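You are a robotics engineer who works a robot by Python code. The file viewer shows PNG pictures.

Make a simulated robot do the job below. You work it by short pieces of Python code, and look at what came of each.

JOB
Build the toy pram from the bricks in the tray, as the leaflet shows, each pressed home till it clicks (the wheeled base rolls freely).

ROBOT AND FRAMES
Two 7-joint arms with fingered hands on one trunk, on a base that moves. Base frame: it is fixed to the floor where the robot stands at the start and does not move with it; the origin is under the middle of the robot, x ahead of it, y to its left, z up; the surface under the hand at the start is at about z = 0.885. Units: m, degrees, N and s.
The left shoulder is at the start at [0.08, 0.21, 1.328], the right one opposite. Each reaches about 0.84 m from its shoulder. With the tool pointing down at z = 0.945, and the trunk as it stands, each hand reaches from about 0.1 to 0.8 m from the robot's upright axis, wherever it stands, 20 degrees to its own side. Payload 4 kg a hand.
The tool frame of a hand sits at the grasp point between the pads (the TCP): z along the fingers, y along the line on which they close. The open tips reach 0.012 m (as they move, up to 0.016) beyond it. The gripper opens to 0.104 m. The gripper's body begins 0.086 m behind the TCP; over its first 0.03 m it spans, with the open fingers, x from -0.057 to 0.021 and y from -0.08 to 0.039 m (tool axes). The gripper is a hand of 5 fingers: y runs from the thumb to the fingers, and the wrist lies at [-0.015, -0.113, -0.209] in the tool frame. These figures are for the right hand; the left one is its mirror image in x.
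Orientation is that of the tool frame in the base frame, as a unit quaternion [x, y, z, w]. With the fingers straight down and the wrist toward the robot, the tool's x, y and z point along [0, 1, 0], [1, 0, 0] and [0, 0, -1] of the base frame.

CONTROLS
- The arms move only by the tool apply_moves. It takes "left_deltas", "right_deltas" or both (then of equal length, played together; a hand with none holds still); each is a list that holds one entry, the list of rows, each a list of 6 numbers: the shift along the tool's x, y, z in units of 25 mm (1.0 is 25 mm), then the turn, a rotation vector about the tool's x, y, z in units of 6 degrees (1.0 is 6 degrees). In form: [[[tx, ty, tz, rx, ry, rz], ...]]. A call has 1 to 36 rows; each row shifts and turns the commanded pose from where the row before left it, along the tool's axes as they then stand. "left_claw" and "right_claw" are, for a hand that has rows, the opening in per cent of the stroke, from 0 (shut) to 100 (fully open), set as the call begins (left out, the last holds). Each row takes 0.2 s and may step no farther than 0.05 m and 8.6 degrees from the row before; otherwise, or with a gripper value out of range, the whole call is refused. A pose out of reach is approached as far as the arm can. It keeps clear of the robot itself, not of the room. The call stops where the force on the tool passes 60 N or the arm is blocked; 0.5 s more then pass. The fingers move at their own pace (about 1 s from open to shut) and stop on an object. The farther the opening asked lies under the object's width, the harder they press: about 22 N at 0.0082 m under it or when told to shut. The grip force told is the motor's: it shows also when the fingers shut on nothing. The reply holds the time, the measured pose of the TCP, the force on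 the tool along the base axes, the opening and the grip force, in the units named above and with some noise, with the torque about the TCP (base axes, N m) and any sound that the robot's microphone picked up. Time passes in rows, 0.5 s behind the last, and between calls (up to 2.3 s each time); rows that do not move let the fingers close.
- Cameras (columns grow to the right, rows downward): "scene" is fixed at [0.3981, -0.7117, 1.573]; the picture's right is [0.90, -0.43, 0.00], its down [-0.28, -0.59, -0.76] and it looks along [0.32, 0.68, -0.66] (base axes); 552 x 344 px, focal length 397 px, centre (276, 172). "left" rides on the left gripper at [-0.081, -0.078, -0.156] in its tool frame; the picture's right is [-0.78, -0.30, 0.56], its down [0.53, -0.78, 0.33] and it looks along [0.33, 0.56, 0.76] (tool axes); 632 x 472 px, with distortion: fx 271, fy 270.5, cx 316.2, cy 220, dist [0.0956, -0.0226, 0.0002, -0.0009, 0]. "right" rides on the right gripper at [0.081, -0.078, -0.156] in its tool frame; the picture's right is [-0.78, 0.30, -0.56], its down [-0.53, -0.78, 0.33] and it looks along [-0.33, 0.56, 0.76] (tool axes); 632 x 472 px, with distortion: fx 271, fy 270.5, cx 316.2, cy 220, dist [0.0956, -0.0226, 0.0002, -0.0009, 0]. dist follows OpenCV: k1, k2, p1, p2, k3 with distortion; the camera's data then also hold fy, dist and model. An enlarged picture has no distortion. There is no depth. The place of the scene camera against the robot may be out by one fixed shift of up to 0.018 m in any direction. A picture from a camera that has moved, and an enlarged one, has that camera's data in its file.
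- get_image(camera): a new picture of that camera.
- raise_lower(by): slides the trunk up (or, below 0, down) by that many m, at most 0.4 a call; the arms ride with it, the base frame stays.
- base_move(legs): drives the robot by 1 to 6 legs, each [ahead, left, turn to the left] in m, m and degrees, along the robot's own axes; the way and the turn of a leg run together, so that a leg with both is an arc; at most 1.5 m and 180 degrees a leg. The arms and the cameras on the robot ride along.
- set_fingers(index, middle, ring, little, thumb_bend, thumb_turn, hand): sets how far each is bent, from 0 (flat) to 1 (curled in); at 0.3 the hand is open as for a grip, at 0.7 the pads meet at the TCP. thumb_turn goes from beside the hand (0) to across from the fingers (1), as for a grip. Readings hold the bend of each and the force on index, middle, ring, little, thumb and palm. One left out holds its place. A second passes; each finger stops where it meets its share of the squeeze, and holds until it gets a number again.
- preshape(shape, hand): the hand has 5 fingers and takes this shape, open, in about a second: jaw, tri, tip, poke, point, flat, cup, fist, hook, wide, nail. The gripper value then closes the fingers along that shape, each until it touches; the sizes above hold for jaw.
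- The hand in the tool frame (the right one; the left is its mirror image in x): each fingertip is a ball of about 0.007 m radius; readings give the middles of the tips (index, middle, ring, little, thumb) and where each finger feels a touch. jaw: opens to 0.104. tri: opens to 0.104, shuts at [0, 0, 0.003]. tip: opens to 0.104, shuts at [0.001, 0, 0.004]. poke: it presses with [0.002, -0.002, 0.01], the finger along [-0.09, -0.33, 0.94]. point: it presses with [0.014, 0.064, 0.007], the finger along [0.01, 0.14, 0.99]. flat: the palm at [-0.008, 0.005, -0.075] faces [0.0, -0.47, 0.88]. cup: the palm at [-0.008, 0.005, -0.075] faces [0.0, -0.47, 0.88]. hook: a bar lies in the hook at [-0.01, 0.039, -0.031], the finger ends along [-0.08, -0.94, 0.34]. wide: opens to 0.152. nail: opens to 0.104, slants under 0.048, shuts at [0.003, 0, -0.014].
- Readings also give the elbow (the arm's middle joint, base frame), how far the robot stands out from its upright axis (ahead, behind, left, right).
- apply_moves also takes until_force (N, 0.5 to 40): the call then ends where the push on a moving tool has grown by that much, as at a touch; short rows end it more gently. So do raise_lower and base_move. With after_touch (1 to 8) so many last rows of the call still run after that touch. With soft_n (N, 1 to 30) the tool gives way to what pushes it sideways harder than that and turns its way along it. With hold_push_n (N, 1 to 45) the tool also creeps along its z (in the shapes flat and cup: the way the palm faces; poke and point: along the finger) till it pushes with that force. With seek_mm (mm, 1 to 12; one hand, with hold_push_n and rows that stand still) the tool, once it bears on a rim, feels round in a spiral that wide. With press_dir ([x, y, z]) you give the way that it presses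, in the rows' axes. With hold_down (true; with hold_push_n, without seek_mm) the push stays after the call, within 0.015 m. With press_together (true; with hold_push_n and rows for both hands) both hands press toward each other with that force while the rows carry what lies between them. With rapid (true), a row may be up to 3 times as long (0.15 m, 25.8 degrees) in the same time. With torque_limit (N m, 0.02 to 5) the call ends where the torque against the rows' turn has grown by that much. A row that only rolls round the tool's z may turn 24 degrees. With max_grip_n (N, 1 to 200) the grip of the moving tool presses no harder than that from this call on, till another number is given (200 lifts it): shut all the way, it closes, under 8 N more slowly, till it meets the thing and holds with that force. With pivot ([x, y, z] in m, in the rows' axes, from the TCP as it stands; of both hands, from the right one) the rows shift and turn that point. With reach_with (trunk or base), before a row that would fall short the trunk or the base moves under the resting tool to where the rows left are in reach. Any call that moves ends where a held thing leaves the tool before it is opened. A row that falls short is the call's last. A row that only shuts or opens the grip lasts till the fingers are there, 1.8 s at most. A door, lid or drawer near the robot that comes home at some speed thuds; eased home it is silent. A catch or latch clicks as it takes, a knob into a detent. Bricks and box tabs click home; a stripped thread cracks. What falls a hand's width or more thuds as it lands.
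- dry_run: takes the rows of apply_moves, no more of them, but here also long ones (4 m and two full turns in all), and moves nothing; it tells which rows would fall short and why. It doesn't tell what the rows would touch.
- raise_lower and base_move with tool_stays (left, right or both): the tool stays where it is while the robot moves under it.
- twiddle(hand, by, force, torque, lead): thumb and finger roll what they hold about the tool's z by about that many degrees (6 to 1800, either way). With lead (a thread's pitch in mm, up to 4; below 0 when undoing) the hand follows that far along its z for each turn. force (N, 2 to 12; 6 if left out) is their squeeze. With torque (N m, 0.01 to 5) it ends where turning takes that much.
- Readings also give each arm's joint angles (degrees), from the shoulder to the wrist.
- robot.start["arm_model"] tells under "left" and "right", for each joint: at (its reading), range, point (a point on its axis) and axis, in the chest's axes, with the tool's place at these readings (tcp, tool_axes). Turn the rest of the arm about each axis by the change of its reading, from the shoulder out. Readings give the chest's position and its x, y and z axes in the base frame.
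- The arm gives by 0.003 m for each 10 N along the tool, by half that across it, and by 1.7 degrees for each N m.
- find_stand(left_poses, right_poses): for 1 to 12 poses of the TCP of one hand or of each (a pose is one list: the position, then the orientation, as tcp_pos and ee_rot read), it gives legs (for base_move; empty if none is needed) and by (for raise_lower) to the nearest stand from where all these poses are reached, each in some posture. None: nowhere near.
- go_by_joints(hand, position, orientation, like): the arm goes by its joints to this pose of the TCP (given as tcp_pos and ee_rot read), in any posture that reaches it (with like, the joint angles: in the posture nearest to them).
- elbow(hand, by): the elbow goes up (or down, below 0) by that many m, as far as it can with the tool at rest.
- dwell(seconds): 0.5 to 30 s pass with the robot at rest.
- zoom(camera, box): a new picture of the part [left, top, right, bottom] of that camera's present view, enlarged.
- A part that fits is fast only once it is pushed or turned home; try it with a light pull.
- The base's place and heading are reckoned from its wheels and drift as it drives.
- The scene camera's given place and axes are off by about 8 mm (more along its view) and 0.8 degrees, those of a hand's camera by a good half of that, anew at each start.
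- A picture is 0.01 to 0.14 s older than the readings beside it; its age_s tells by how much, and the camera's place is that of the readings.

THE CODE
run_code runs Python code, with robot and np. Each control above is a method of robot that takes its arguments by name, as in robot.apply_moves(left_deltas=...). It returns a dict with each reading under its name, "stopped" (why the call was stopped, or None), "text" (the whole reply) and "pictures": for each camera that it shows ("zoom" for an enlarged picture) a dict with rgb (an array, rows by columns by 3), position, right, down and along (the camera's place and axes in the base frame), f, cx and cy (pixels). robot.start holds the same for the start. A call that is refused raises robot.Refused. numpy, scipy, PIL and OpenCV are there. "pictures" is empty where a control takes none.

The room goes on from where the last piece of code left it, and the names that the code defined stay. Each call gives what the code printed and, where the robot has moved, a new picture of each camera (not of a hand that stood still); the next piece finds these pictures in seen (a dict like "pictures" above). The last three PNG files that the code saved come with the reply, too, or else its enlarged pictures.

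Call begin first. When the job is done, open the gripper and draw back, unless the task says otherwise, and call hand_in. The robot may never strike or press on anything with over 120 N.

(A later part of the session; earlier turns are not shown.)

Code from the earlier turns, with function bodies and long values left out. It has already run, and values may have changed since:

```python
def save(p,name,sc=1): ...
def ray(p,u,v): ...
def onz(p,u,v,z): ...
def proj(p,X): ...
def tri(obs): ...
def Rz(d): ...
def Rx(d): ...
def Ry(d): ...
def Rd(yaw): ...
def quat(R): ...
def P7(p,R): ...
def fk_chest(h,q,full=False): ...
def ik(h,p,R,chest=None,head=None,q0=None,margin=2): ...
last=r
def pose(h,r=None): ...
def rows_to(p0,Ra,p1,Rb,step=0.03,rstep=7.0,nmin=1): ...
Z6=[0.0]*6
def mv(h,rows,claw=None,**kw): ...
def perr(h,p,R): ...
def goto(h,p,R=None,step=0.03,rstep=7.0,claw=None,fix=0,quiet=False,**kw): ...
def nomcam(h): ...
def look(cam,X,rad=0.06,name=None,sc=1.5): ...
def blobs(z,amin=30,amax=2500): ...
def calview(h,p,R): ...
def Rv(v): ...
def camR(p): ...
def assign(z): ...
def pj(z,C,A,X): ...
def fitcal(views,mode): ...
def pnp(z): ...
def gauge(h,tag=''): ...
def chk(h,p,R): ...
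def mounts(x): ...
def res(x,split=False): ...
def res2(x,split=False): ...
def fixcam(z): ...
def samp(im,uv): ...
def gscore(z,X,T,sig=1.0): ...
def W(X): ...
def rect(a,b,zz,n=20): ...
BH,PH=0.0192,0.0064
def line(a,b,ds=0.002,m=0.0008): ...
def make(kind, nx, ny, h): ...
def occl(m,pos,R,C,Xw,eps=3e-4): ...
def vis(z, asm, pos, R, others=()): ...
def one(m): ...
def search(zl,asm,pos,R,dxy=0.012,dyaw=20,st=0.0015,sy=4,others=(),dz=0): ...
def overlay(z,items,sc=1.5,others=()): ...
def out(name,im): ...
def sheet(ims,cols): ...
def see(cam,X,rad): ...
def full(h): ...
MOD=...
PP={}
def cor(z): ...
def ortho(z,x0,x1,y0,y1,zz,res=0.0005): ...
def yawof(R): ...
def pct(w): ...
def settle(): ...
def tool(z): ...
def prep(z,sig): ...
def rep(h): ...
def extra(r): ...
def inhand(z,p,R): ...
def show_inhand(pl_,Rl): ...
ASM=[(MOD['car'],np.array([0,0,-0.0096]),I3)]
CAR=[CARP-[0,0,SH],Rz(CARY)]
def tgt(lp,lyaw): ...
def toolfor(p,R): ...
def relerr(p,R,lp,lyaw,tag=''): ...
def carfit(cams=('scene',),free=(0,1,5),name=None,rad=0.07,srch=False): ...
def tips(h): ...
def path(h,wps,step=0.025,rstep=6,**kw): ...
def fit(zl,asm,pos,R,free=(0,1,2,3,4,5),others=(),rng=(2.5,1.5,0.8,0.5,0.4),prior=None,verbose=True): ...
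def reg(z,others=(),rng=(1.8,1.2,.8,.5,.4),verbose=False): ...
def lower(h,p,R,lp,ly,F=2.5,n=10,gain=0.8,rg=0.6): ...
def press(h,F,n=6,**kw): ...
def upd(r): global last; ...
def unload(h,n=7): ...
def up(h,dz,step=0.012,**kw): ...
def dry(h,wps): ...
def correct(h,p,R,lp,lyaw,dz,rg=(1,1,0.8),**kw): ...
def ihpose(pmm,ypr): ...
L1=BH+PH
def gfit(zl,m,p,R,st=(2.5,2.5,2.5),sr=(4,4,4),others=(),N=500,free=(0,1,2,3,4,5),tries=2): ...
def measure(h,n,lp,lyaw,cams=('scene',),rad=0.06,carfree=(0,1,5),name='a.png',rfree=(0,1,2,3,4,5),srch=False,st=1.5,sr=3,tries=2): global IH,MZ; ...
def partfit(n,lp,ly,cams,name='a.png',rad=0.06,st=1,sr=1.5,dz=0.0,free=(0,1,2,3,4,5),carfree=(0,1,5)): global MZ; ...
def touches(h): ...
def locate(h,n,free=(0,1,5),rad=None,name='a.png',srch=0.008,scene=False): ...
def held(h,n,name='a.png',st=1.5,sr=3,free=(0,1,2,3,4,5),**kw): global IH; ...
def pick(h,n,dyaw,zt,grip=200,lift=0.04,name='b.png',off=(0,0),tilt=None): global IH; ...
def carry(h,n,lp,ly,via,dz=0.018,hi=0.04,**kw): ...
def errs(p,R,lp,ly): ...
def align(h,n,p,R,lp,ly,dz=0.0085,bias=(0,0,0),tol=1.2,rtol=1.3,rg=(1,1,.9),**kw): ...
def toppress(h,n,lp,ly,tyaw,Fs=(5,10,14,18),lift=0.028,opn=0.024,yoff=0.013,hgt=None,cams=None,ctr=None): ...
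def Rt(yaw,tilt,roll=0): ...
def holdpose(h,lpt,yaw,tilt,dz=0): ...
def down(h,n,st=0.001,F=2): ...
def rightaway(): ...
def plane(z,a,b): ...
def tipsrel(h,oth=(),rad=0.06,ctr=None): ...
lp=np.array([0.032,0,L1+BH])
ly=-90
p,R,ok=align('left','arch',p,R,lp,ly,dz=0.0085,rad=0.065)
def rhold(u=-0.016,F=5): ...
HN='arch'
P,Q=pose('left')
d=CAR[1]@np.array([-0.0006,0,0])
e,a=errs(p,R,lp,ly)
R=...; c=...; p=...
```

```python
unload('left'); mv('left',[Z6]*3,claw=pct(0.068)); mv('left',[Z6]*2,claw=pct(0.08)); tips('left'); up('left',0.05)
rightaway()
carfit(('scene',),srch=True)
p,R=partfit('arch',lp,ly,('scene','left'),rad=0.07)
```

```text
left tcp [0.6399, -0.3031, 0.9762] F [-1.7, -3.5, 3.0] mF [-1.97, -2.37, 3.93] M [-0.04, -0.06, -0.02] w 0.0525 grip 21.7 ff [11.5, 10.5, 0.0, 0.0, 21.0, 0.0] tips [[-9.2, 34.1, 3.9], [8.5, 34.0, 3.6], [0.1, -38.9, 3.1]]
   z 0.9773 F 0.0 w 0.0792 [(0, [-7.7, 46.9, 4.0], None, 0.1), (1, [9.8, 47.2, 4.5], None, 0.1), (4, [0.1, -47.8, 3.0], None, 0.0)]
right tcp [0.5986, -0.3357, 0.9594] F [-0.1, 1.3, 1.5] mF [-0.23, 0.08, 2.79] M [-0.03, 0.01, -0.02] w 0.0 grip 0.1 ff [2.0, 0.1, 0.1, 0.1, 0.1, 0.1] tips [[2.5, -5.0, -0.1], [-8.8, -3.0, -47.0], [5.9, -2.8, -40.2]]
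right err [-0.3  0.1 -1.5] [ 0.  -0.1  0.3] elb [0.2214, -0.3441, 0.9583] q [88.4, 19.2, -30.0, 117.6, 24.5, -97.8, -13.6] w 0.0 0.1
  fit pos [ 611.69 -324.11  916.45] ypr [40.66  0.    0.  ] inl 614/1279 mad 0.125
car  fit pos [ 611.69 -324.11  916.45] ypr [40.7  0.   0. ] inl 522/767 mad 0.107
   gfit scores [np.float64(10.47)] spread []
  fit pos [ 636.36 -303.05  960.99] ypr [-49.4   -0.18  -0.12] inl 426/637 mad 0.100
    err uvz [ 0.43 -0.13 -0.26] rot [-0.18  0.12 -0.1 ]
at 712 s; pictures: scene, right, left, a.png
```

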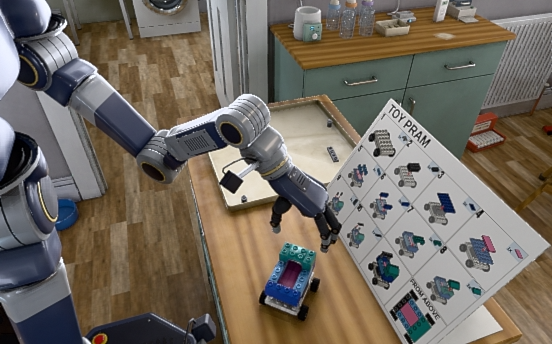

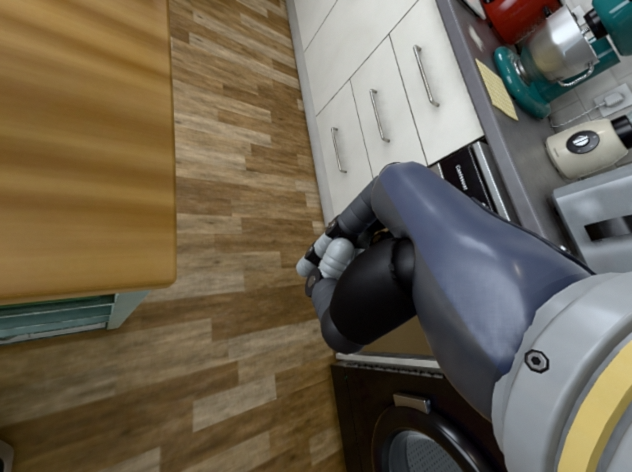

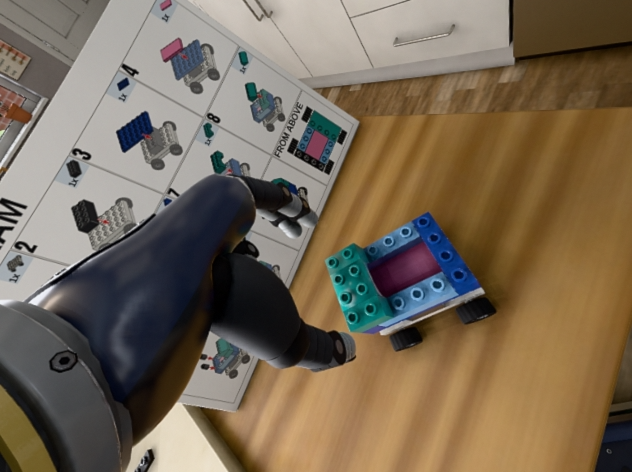

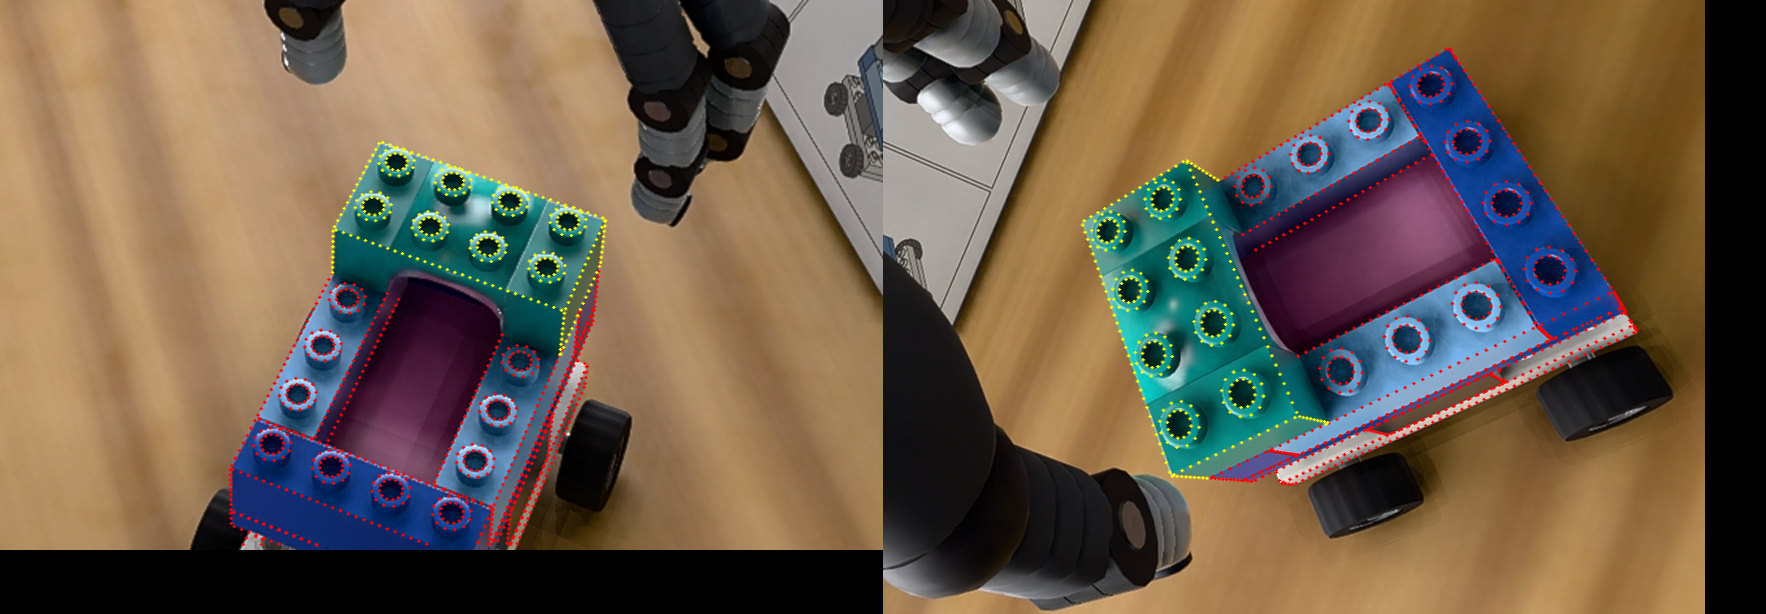

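```python
ASM.append((MOD['arch'],lp.copy(),Rz(-90)))
pa,Ra=PP['slope']
path('left',[([0.66,-0.18,1.04],Rd(-45)),([0.69,-0.05,1.02],Rd(-35)),(np.r_[pa[:2],1.0],Rd(yawof(Ra)-180)),(np.r_[pa[:2],0.965],Rd(yawof(Ra)-180))],claw=pct(0.078))
p,R=locate('left','slope',scene=True); tips('left')
```

```text
left err [-2.   1.4  4. ] [0.1 0.1 0.1] elb [0.4191, 0.1821, 0.9691] q [23.3, 28.0, 9.5, 102.0, 18.2, -99.3, -31.6] w 0.0779 0.0
  fit pos [720.4  240.54 887.9 ] ypr [165.37   0.     0.  ] inl 269/523 mad 0.127
   moved by [ 0.   1.2 -1.3]
  in hand mm [-0.87  1.93 80.76] ypr [179.74   0.07   0.13]
   z 0.9694 F 0.1 w 0.0779 [(0, [-8.3, 45.6, 4.1], None, 0.0), (1, [9.3, 46.3, 4.0], None, 0.1), (4, [0.0, -46.9, 2.7], None, 0.0)]
at 718 s; pictures: scene, left, a.png
```

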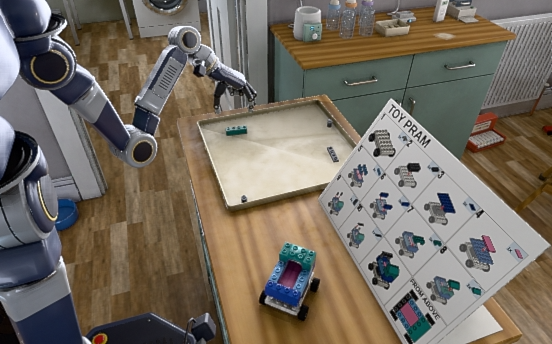

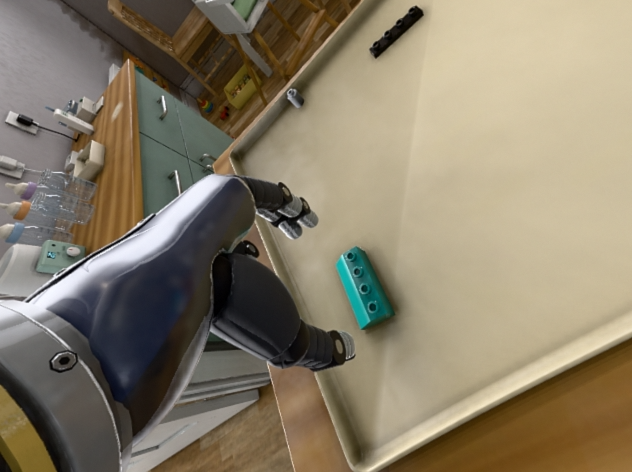

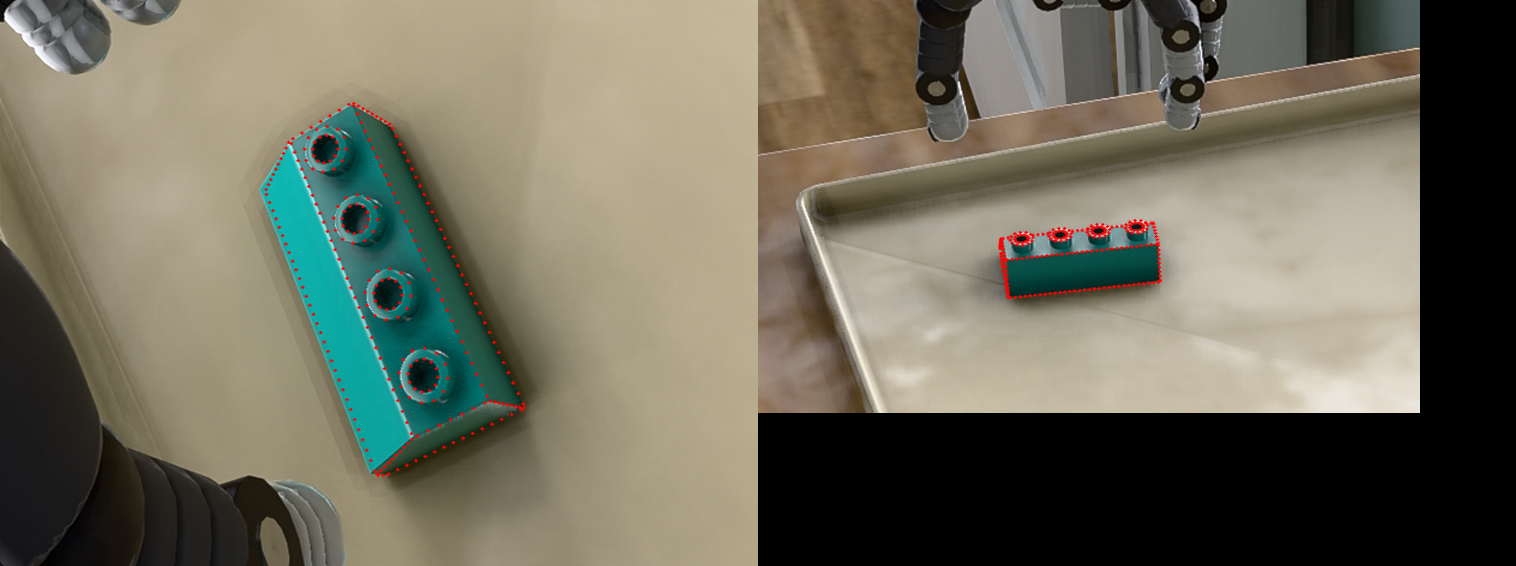

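```python
print(pick('left','slope',-180,0.014,off=(-0.003,0)))
```

```text
fit pos [721.5  240.08 887.9 ] ypr [165.49   0.     0.  ] inl 187/289 mad 0.109
   moved by [ 1.1 -0.5  0. ]
  in hand mm [ 1.61  0.07 33.46] ypr [179.87   0.11   0.12]
  fit pos [720.79 240.86 887.9 ] ypr [165.47   0.     0.  ] inl 190/289 mad 0.099
   moved by [-0.7  0.8  0. ]
  in hand mm [ 2.47 -0.6  13.75] ypr [-179.71    0.08    0.09]
   z 0.902 F -0.7 w 0.0779 [(0, [-8.3, 45.6, 4.1], None, 0.1), (1, [9.3, 46.3, 4.0], None, 0.0), (4, [0.0, -46.9, 2.7], None, 0.1)]
left tcp [0.7213, 0.2372, 0.9017] F [-0.2, 0.1, 0.9] mF [-0.06, 0.03, 0.14] M [0.03, 0.05, -0.05] w 0.0543 grip 22.7 ff [11.0, 11.1, 0.0, 0.0, 21.9, 0.0] tips [[-9.0, 36.6, 3.5], [8.6, 36.8, 4.1], [-0.2, -36.0, 3.4]]
   gfit scores [np.float64(4.05), np.float64(4.05)] spread [np.float64(0.02)]
  fit pos [722.82 239.04 926.7 ] ypr [166.65   0.89  -0.95] inl 194/289 mad 0.077
  in hand mm [ 2.61  1.46 14.09] ypr [-178.48    1.     -0.87]
   z 0.9409 F -0.3 w 0.0543 [(0, [-8.5, 37.0, 4.4], [0.2, -3.9, -0.1], 11.0), (1, [8.6, 36.8, 4.1], [0.4, -4.4, 0.0], 10.5), (4, [-1.3, -35.6, 3.6], [-0.3, 4.1, -0.6], 21.5)]
True
at 728 s; pictures: scene, left, b.png
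```

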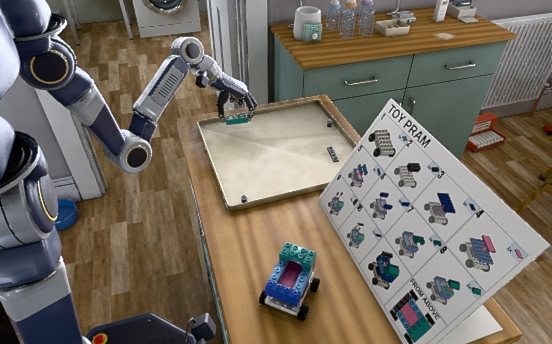

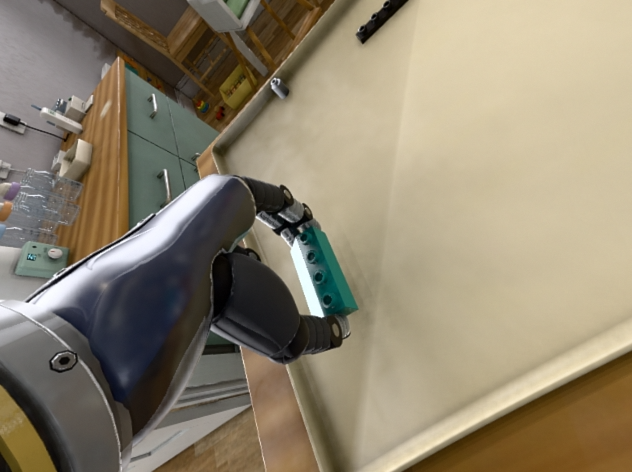

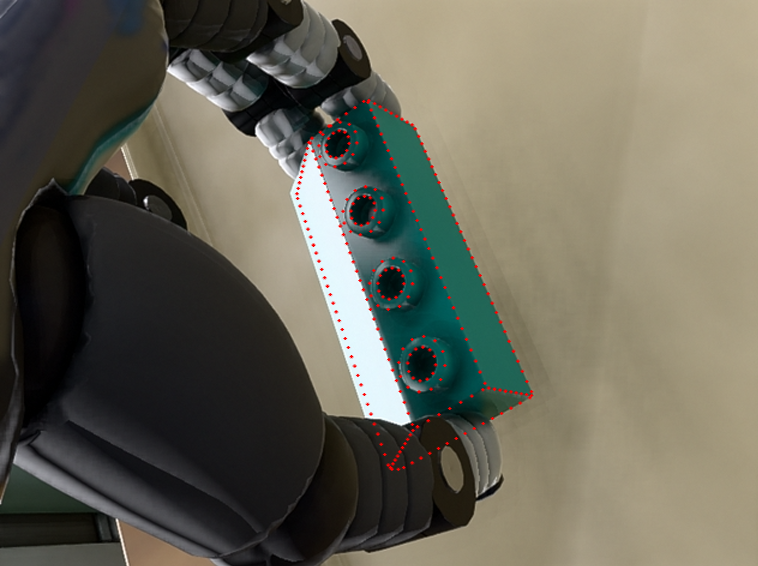

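```python
lp=np.array([0.032,0,L1+2*BH]); ly=90; HN='slope'
P,Q=pose('left')
p,R=carry('left','slope',lp,ly,[(np.r_[P[:2],1.0],Q),([0.69,0.0,1.02],Rd(-35)),([0.67,-0.14,1.04],Rd(-45))],dz=0.018,hi=0.045,rad=0.07)
e,a=errs(p,R,lp,ly)
if np.hypot(*e[:2])<4 and np.abs(a).max()<4: p,R,ok=align('left','slope',p,R,lp,ly,dz=0.0085,rad=0.07,name='b.png'); print(ok)
```

```text
left err [ 0.1 -1.   0.2] [-0.4 -0.2  0.1] elb [0.4673, 0.0068, 1.0406] q [-33.8, 50.8, -17.3, 75.0, 10.3, -87.2, 9.7] w 0.0525 22.0
car  fit pos [ 611.68 -324.1   916.45] ypr [40.66  0.    0.  ] inl 482/892 mad 0.140
reg  fit pos [ 612.11 -324.2   915.62] ypr [40.59 -0.3   0.06] inl 652/1118 mad 0.132
   gfit scores [np.float64(8.23), np.float64(8.23)] spread [np.float64(0.06)]
  fit pos [ 635.65 -303.32  998.47] ypr [129.8    0.17   1.41] inl 274/577 mad 0.142
   joint err uvz [-0.27  0.14 18.02] rot [-0.16  1.41 -0.87]
  in hand mm [ 2.49  1.31 14.14] ypr [-179.51    0.86    0.13]
  move [ 0.07 -0.22 -9.58] [ 1.05 -0.97  0.78]
car  fit pos [ 611.67 -324.1   916.45] ypr [40.67  0.    0.  ] inl 439/824 mad 0.140
reg  fit pos [ 611.27 -324.48  916.58] ypr [40.48  0.08 -0.  ] inl 623/1095 mad 0.138
   gfit scores [np.float64(8.45), np.float64(8.44)] spread [np.float64(0.02)]
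  fit pos [ 635.64 -303.25  989.21] ypr [130.44  -0.19  -0.21] inl 321/578 mad 0.126
   joint err uvz [-0.23  0.2   8.76] rot [ 0.19 -0.21 -0.23]
  in hand mm [ 2.38  1.25 14.23] ypr [-179.47    0.66    0.54]
True
at 736 s; pictures: scene, left, a.png, b.png
```

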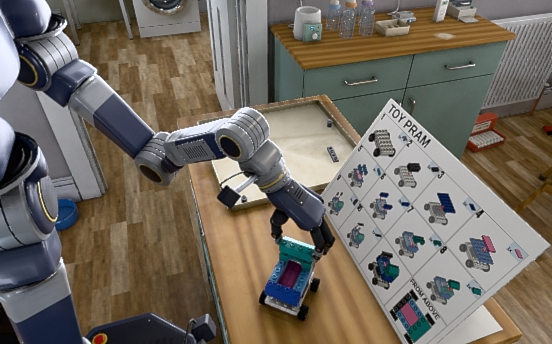

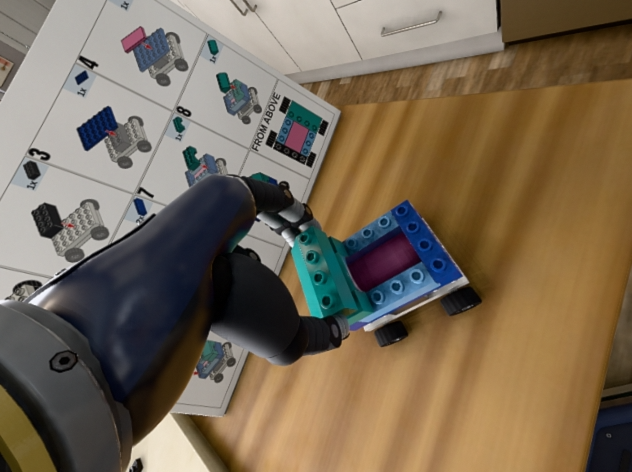

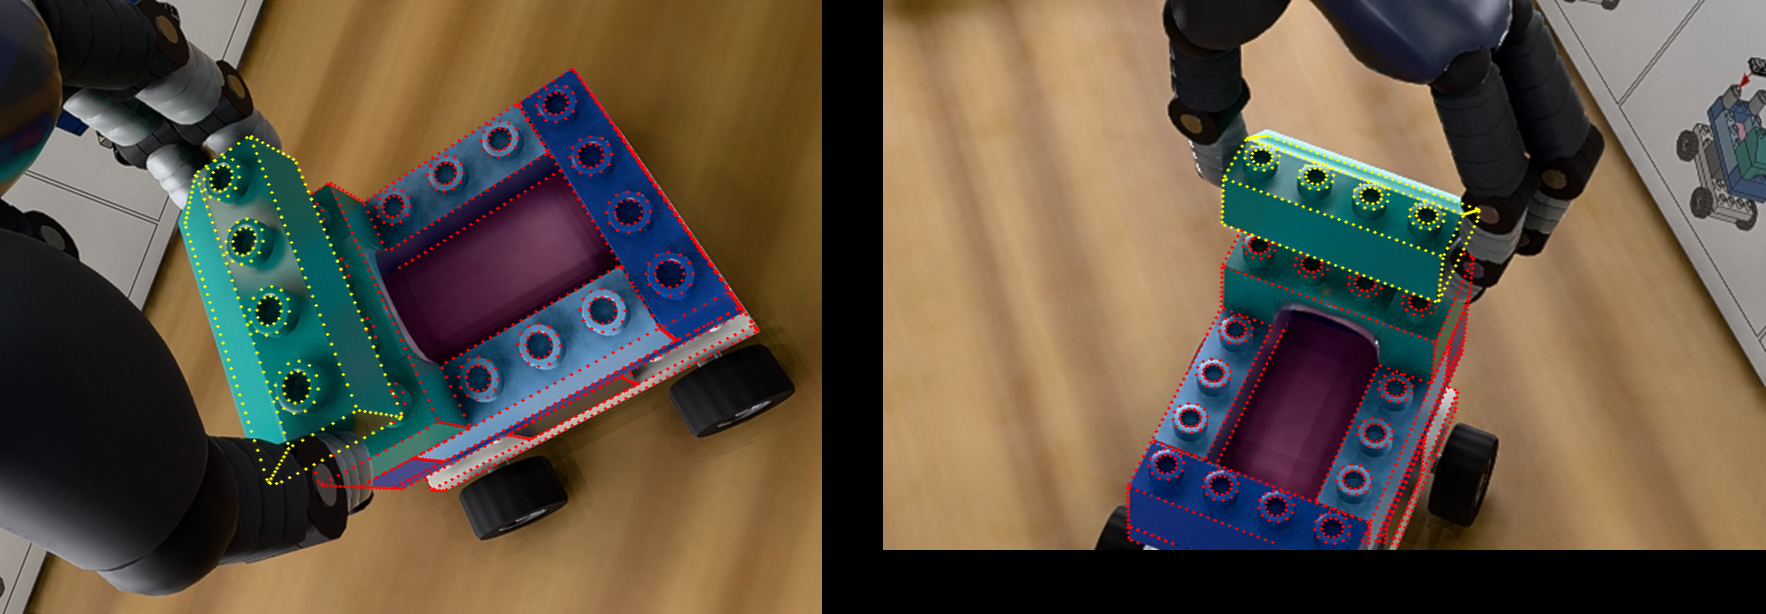

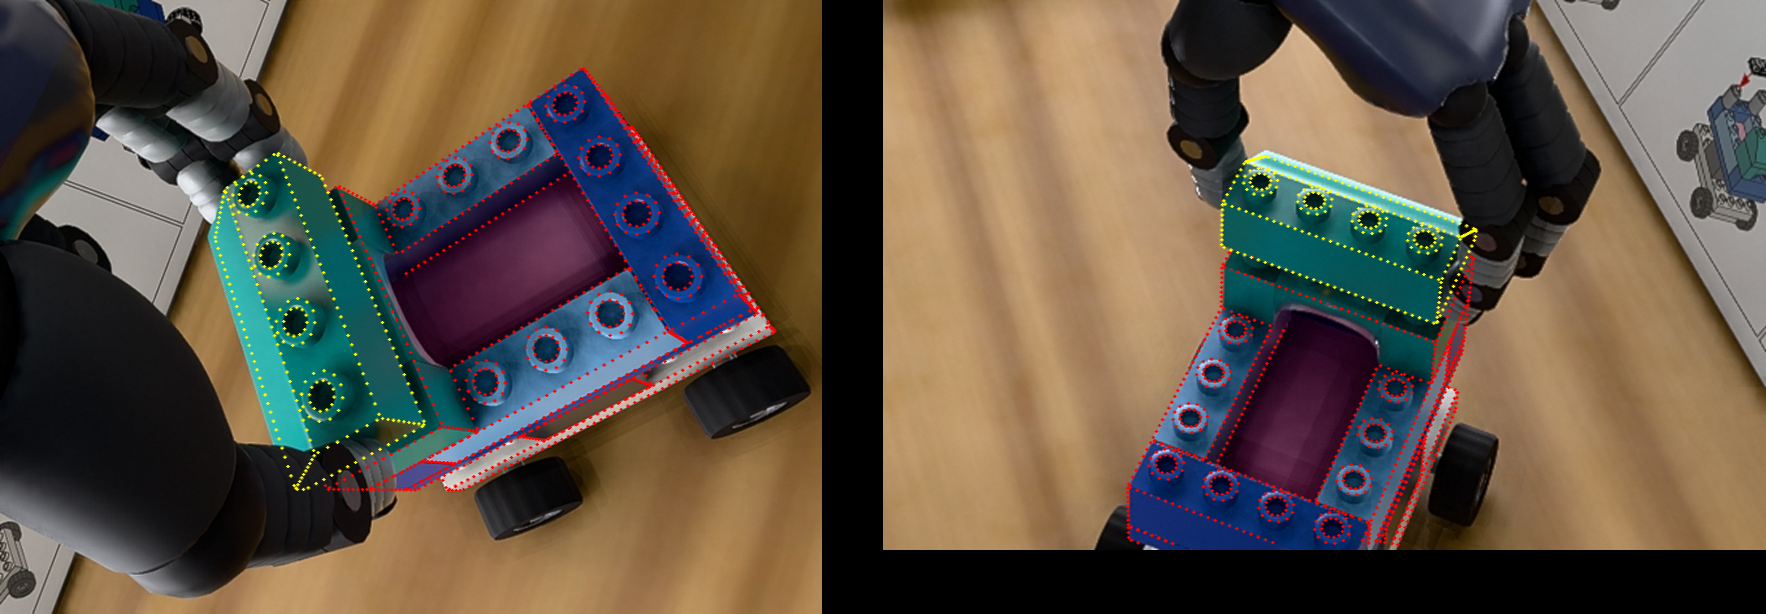

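```python
r=lower('left',p,R,lp,ly,F=2.0,n=8); press('left',3,n=4)
p,R=measure('left','slope',lp,ly,st=1.5,sr=2,rad=0.07); e,a=errs(p,R,lp,ly)
if np.hypot(*e[:2])<0.9 and e[2]<3.9:
    rhold(u=-0.016,F=5); rep('left')
    p,R=measure('left','slope',lp,ly,cams=('right',),st=1,sr=2,rad=0.07,name='b.png')
```

```text
STOPPED stopped in row 8 (left hand): the force on the tool changed by as much as was asked; the commanded pose now lies on the row's line, as far along as the tool got
left tcp [0.634, -0.3045, 0.9971] F [1.5, -2.1, 4.0] mF [0.69, -0.74, 1.86] M [-0.08, -0.04, 0.01] w 0.0527 grip 22.8 ff [10.9, 12.0, 0.0, 0.1, 21.4, 0.0] tips [[-8.2, 36.3, 4.0], [8.4, 35.9, 4.3], [0.8, -35.6, 2.6]]
car  fit pos [ 611.76 -323.99  916.45] ypr [40.78  0.    0.  ] inl 438/807 mad 0.140
reg  fit pos [ 612.18 -324.38  916.1 ] ypr [40.59  0.08  0.03] inl 604/1094 mad 0.134
   gfit scores [np.float64(8.34), np.float64(8.34)] spread [np.float64(0.01)]
  fit pos [ 636.69 -302.86  983.58] ypr [130.51   0.27  -0.14] inl 312/578 mad 0.110
   joint err uvz [ 0.68 -0.28  3.13] rot [-0.27 -0.14 -0.27]
  in hand mm [ 2.62  1.42 13.91] ypr [-179.86    1.02    0.58]
right err [ 0.3  1.7 -1.9] [0.  0.1 0.2] elb [0.2513, -0.3471, 0.9578] q [67.1, 18.4, -37.0, 107.5, 70.0, -92.5, -54.7] w 0.0 0.0
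  fit pos [ 612.56 -324.18  916.64] ypr [40.71  0.    0.01] inl 595/1101 mad 0.122
  tips uvz cam [[-25.9, 4.3, 66.2], [-46.3, -7.5, 110.2], [-43.4, 7.3, 104.1]] kin [[-25.9, 2.7, 66.5], [-46.2, -9.0, 110.4], [-43.3, 5.7, 104.3]]
right err mm [ 0.5 -1.2 -0.5] deg [-0.25 -0.02 -0.23] F [0.2, -0.6, 0.1] elb [0.2449, -0.3313, 0.9551] q [67.6, 15.5, -37.1, 105.4, 68.1, -91.3, -59.2]
STOPPED stopped in row 7 (right hand): the force on the tool changed by as much as was asked; the commanded pose now lies on the row's line, as far along as the tool got
   touches uvz [[-23.6, -0.6, 32.6], None, None, None, None]
right tcp [0.5944, -0.3411, 0.9571] F [-0.3, 0.3, 3.6] mF [-0.9, -0.59, 4.0] M [0.01, -0.03, 0.0] w 0.0 grip 0.0 ff [3.6, 0.0, 0.0, 0.0, 0.0, 0.0] tips [[2.2, 3.0, 3.8], [-8.8, -3.0, -47.0], [5.9, -2.8, -40.2]]
   touches uvz [[-16.5, 1.7, 33.3], None, None, None, None]
left tcp [0.6343, -0.3049, 0.9962] F [0.0, 1.2, -0.5] mF [0.86, 0.32, 0.05] M [-0.01, -0.04, -0.08] w 0.0525 grip 22.3 ff [10.8, 10.9, 0.0, 0.1, 22.0, 0.0] tips [[-7.9, 37.9, 3.9], [9.0, 37.0, 4.4], [-1.4, -35.8, 2.5]]
car  fit pos [ 611.14 -325.17  916.45] ypr [40.61  0.    0.  ] inl 389/1094 mad 0.165
reg  fit pos [ 611.18 -325.23  916.16] ypr [40.57  0.08 -0.04] inl 405/1094 mad 0.153
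  fit pos [ 611.92 -325.44  916.53] ypr [40.69  0.03  0.09] inl 429/1034 mad 0.131
   gfit scores [np.float64(7.55), np.float64(7.55)] spread [np.float64(0.01)]
  fit pos [ 635.51 -303.9   984.2 ] ypr [131.18  -0.77  -0.88] inl 255/517 mad 0.087
   joint err uvz [0.34 0.29 3.75] rot [ 0.78 -0.88  0.57]
  in hand mm [ 1.86  0.81 12.89] ypr [-178.84    0.06   -0.21]
at 750 s; pictures: scene, right, left, a.png, b.png
```

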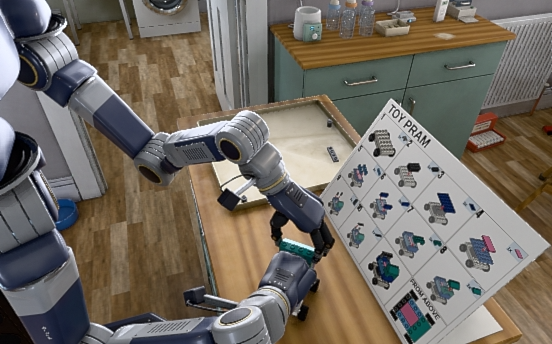

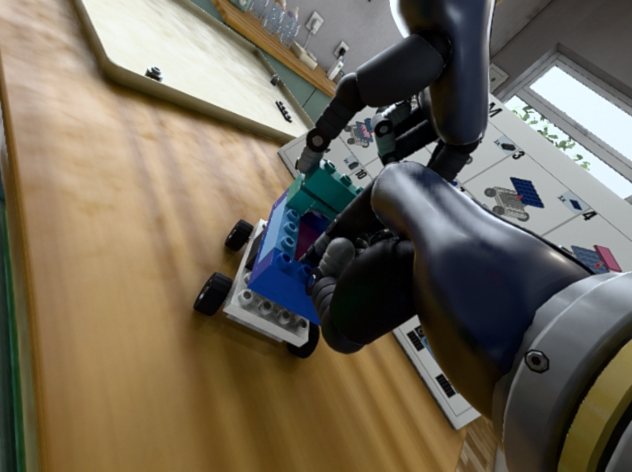

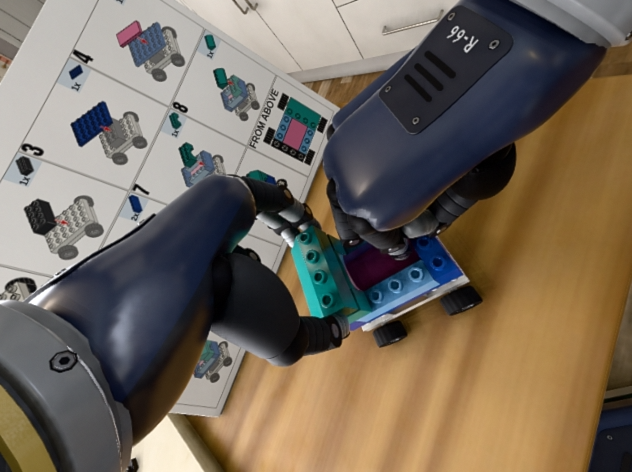

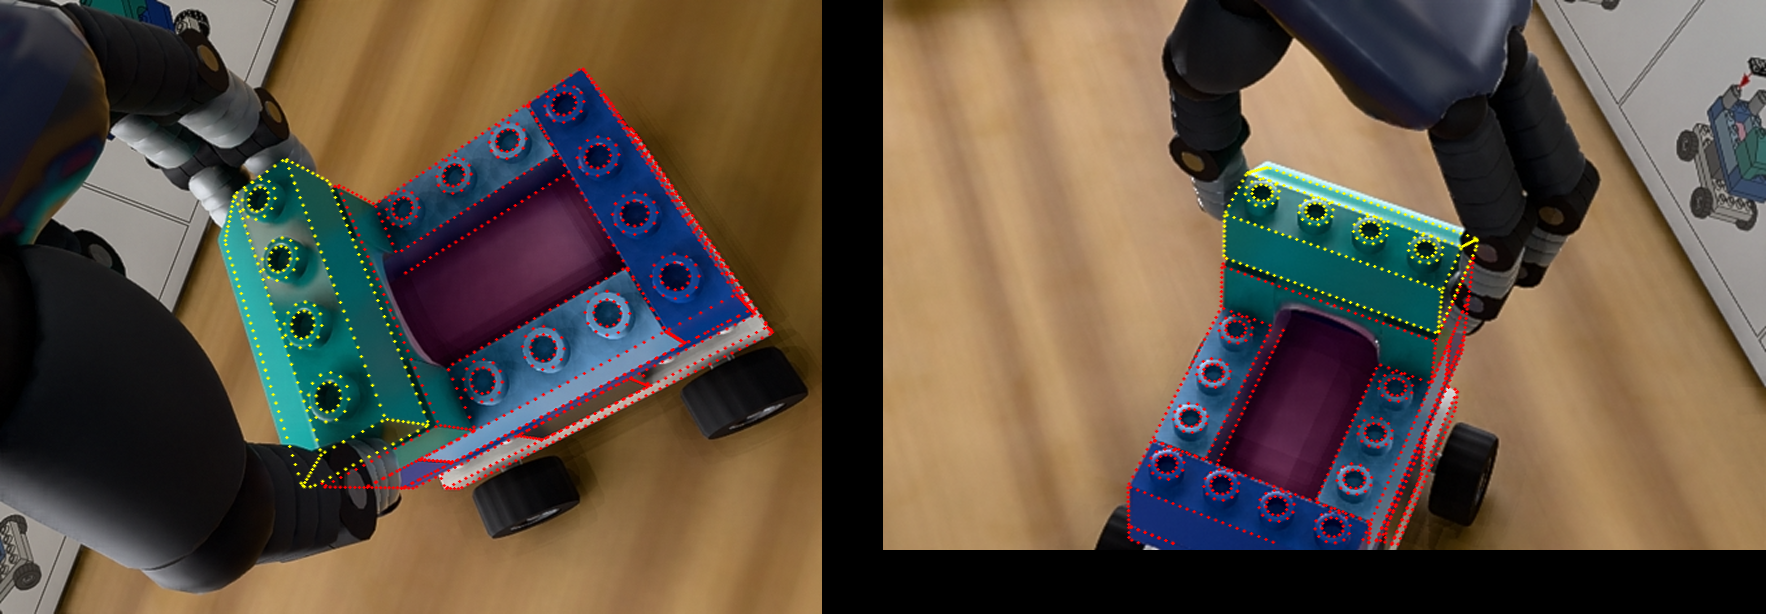

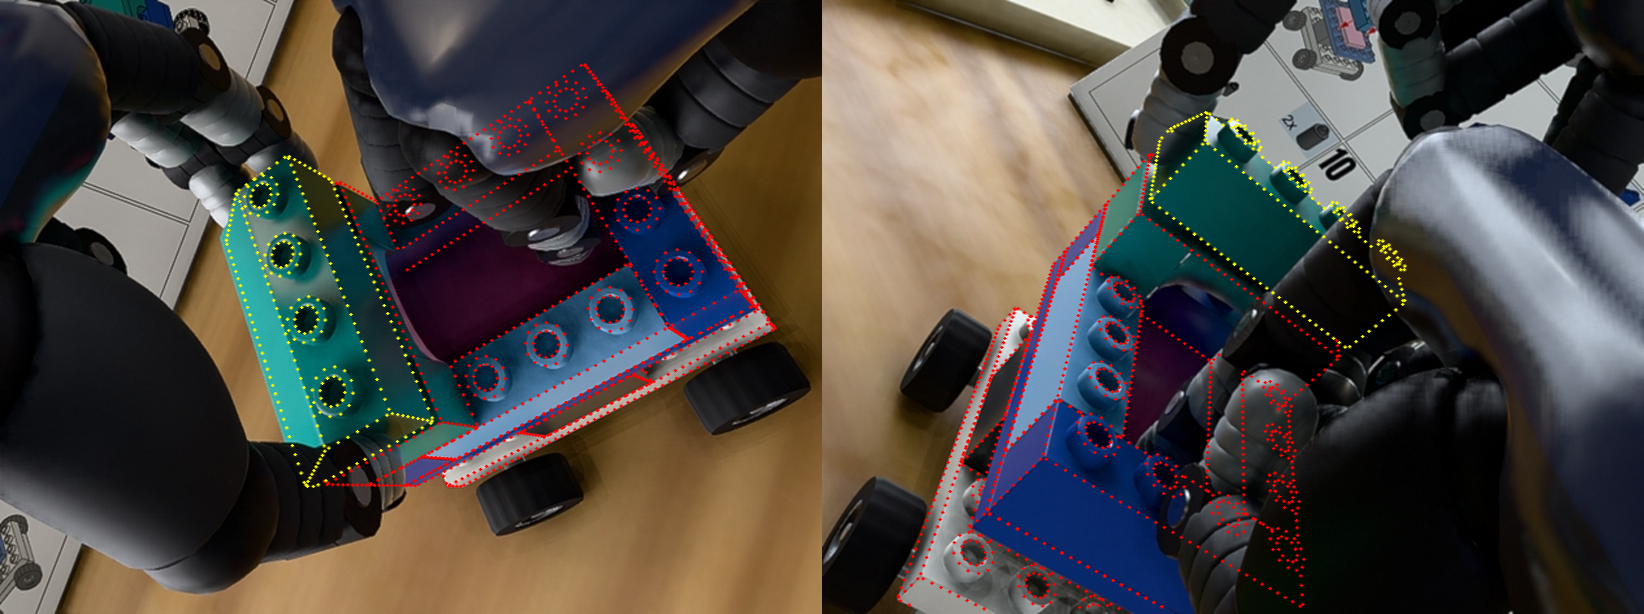

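```python
z0=pose('left')[0][2]
for F in (5,10,15,20,24,28):
    c=press('left',F); print('   drop',round((z0-pose('left')[0][2])*1000,1),'right F',last['right_ft_force']); touches('left')
    if c or z0-pose('left')[0][2]>0.009: break
print(c)
z=see('right',tgt(lp,ly)[0],0.05); z2=see('left',tgt(lp,ly)[0],0.05); out('b.png',sheet([overlay(z,[],1.2),overlay(z2,[],1.2)],2))
```

```text
left tcp [0.6342, -0.3048, 0.9967] F [-2.0, 0.6, 4.3] mF [-1.24, 0.34, 4.34] M [0.05, -0.02, -0.09] w 0.0523 grip 21.7 ff [10.4, 10.0, 0.1, 0.1, 22.5, 0.1] tips [[-7.9, 37.9, 3.9], [9.1, 35.7, 3.4], [-1.4, -35.8, 2.5]]
   drop 0.5 right F [2.8, -0.8, 5.7]
   touches uvz [[22.6, -31.3, 75.4], [39.3, -31.7, 75.8], None, None, [31.2, 31.8, 76.9]]
left tcp [0.6351, -0.3044, 0.9948] F [-2.0, 0.0, 9.9] mF [-2.09, 0.22, 8.59] M [-0.05, -0.04, 0.03] w 0.0523 grip 22.5 ff [10.7, 10.6, 0.0, 0.0, 22.5, 0.0] tips [[-7.6, 35.9, 3.3], [9.1, 35.7, 3.4], [0.3, -35.7, 2.5]]
   drop 2.4 right F [0.3, 1.2, 3.9]
   touches uvz [[22.9, -31.9, 74.3], [40.7, -31.7, 73.8], None, None, [32.1, 30.7, 76.3]]
left tcp [0.6342, -0.3052, 0.994] F [-3.0, 1.4, 14.8] mF [-2.95, 0.32, 13.73] M [-0.01, 0.02, 0.05] w 0.0524 grip 22.0 ff [10.4, 10.3, 0.0, 0.0, 23.1, 0.0] tips [[-7.6, 35.9, 3.3], [9.1, 35.7, 3.4], [0.3, -35.7, 2.5]]
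   drop 3.2 right F [0.7, 2.5, 5.3]
   touches uvz [[22.2, -31.8, 73.8], [39.9, -32.1, 73.3], None, None, [30.0, 32.6, 75.8]]
left tcp [0.6343, -0.3068, 0.9945] F [-2.4, 0.3, 20.8] mF [-2.77, 0.04, 18.85] M [0.05, 0.1, 0.04] w 0.0535 grip 22.7 ff [9.8, 10.3, 0.0, 0.1, 22.5, 0.0] tips [[-7.6, 35.9, 3.3], [7.5, 36.0, 4.8], [-0.4, -36.9, 2.8]]
   drop 2.7 right F [3.0, -1.3, 6.0]
   touches uvz [[21.1, -32.3, 73.5], [37.4, -31.9, 74.5], None, None, [29.7, 30.8, 75.1]]
left tcp [0.6351, -0.3065, 0.992] F [-2.1, -1.0, 22.6] mF [-2.83, 0.07, 21.18] M [0.09, 0.06, 0.0] w 0.0537 grip 22.7 ff [10.2, 11.4, 0.0, 0.0, 22.5, 0.0] tips [[-7.6, 35.9, 3.3], [8.6, 35.2, 2.9], [-0.4, -36.9, 2.8]]
   drop 5.2 right F [2.4, 2.0, 5.7]
   touches uvz [[21.8, -32.0, 71.5], [38.0, -31.6, 73.3], None, None, [30.9, 30.3, 73.0]]
  **  759.7 heard: click
>> heard: click
left tcp [0.6335, -0.3051, 0.9909] F [-0.5, 0.5, 25.8] mF [-2.21, -0.22, 25.52] M [0.01, 0.08, -0.01] w 0.0538 grip 22.2 ff [10.3, 11.8, 0.0, 0.1, 23.2, 0.0] tips [[-8.7, 35.8, 3.4], [8.6, 35.2, 2.9], [-0.4, -36.9, 2.8]]
   drop 6.3 right F [1.7, 1.3, 5.2]
   touches uvz [[22.0, -30.3, 70.2], [38.1, -30.7, 71.6], None, None, [29.9, 32.3, 70.5]]
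True
at 760 s; pictures: scene, left, b.png
```

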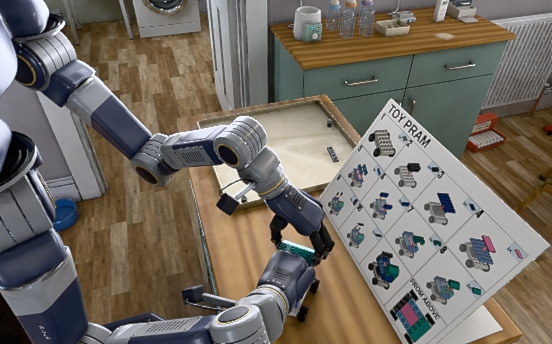

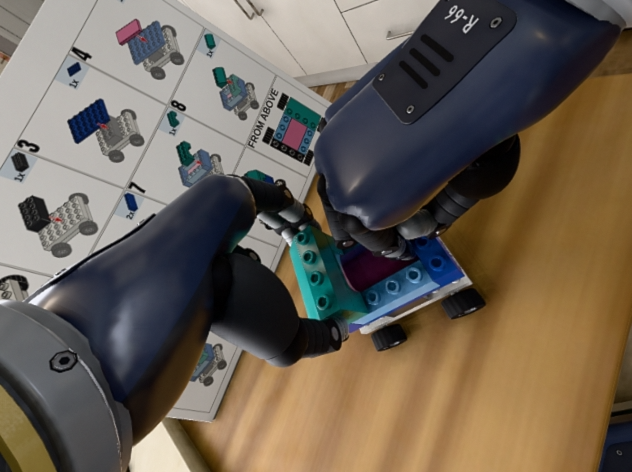

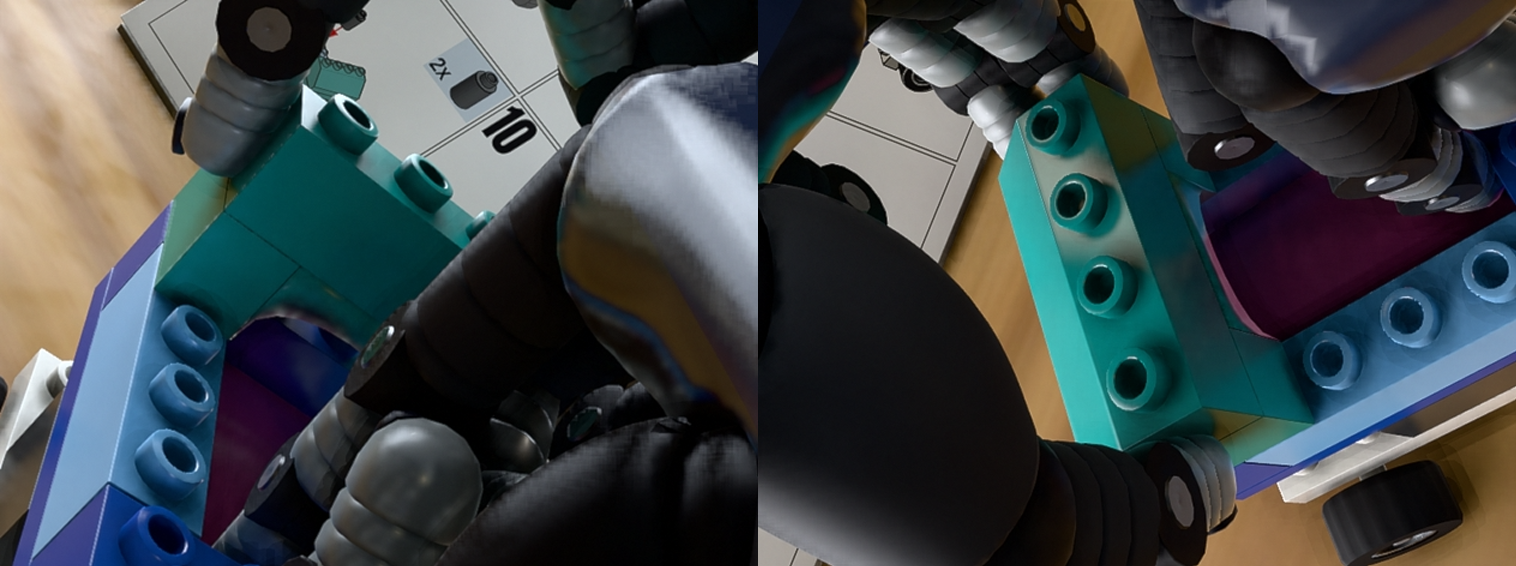

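```python
unload('left',9); mv('left',[Z6]*3,claw=pct(0.068)); mv('left',[Z6]*2,claw=pct(0.08)); tips('left'); up('left',0.045)
rightaway()
carfit(('scene',),srch=True)
p,R=partfit('slope',lp,ly,('scene','left'),rad=0.07)
```

```text
left tcp [0.6338, -0.3052, 0.9917] F [-1.7, -1.6, 2.4] mF [-1.16, -1.85, 6.2] M [-0.15, -0.11, -0.01] w 0.0537 grip 22.3 ff [10.4, 11.6, 0.1, 0.0, 21.5, 0.0] tips [[-7.8, 36.1, 4.3], [8.2, 35.9, 3.7], [-1.1, -35.1, 2.9]]
   z 0.9891 F -0.1 w 0.0804 [(0, [-9.4, 46.7, 4.7], None, 0.0), (1, [8.9, 47.1, 4.3], None, 0.1), (4, [0.2, -48.1, 2.8], None, 0.1)]
right tcp [0.5945, -0.3405, 0.9582] F [-0.7, 0.5, 3.0] mF [0.0, -0.04, 2.99] M [-0.02, 0.0, -0.01] w 0.0 grip 0.0 ff [3.3, 0.0, 0.1, 0.1, 0.0, 0.0] tips [[3.7, -8.6, -0.9], [-8.8, -3.0, -47.0], [5.9, -2.8, -40.2]]
right err [ 0.3 -0.2 -1.8] [ 0.2 -0.2 -0.1] elb [0.2257, -0.3431, 0.9537] q [86.3, 18.8, -27.2, 117.8, 24.0, -98.3, -14.2] w 0.0 0.0
  fit pos [ 605.86 -329.09  916.45] ypr [40.96  0.    0.  ] inl 664/1342 mad 0.130
car  fit pos [ 605.8  -329.13  916.45] ypr [40.96  0.    0.  ] inl 465/749 mad 0.127
   gfit scores [np.float64(9.04)] spread []
  fit pos [ 631.22 -307.21  980.86] ypr [130.84   0.21  -2.77] inl 263/513 mad 0.146
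    err uvz [ 1.56 -0.11  0.41] rot [-0.22 -2.77 -0.11]
at 773 s; pictures: scene, right, left, a.png
```

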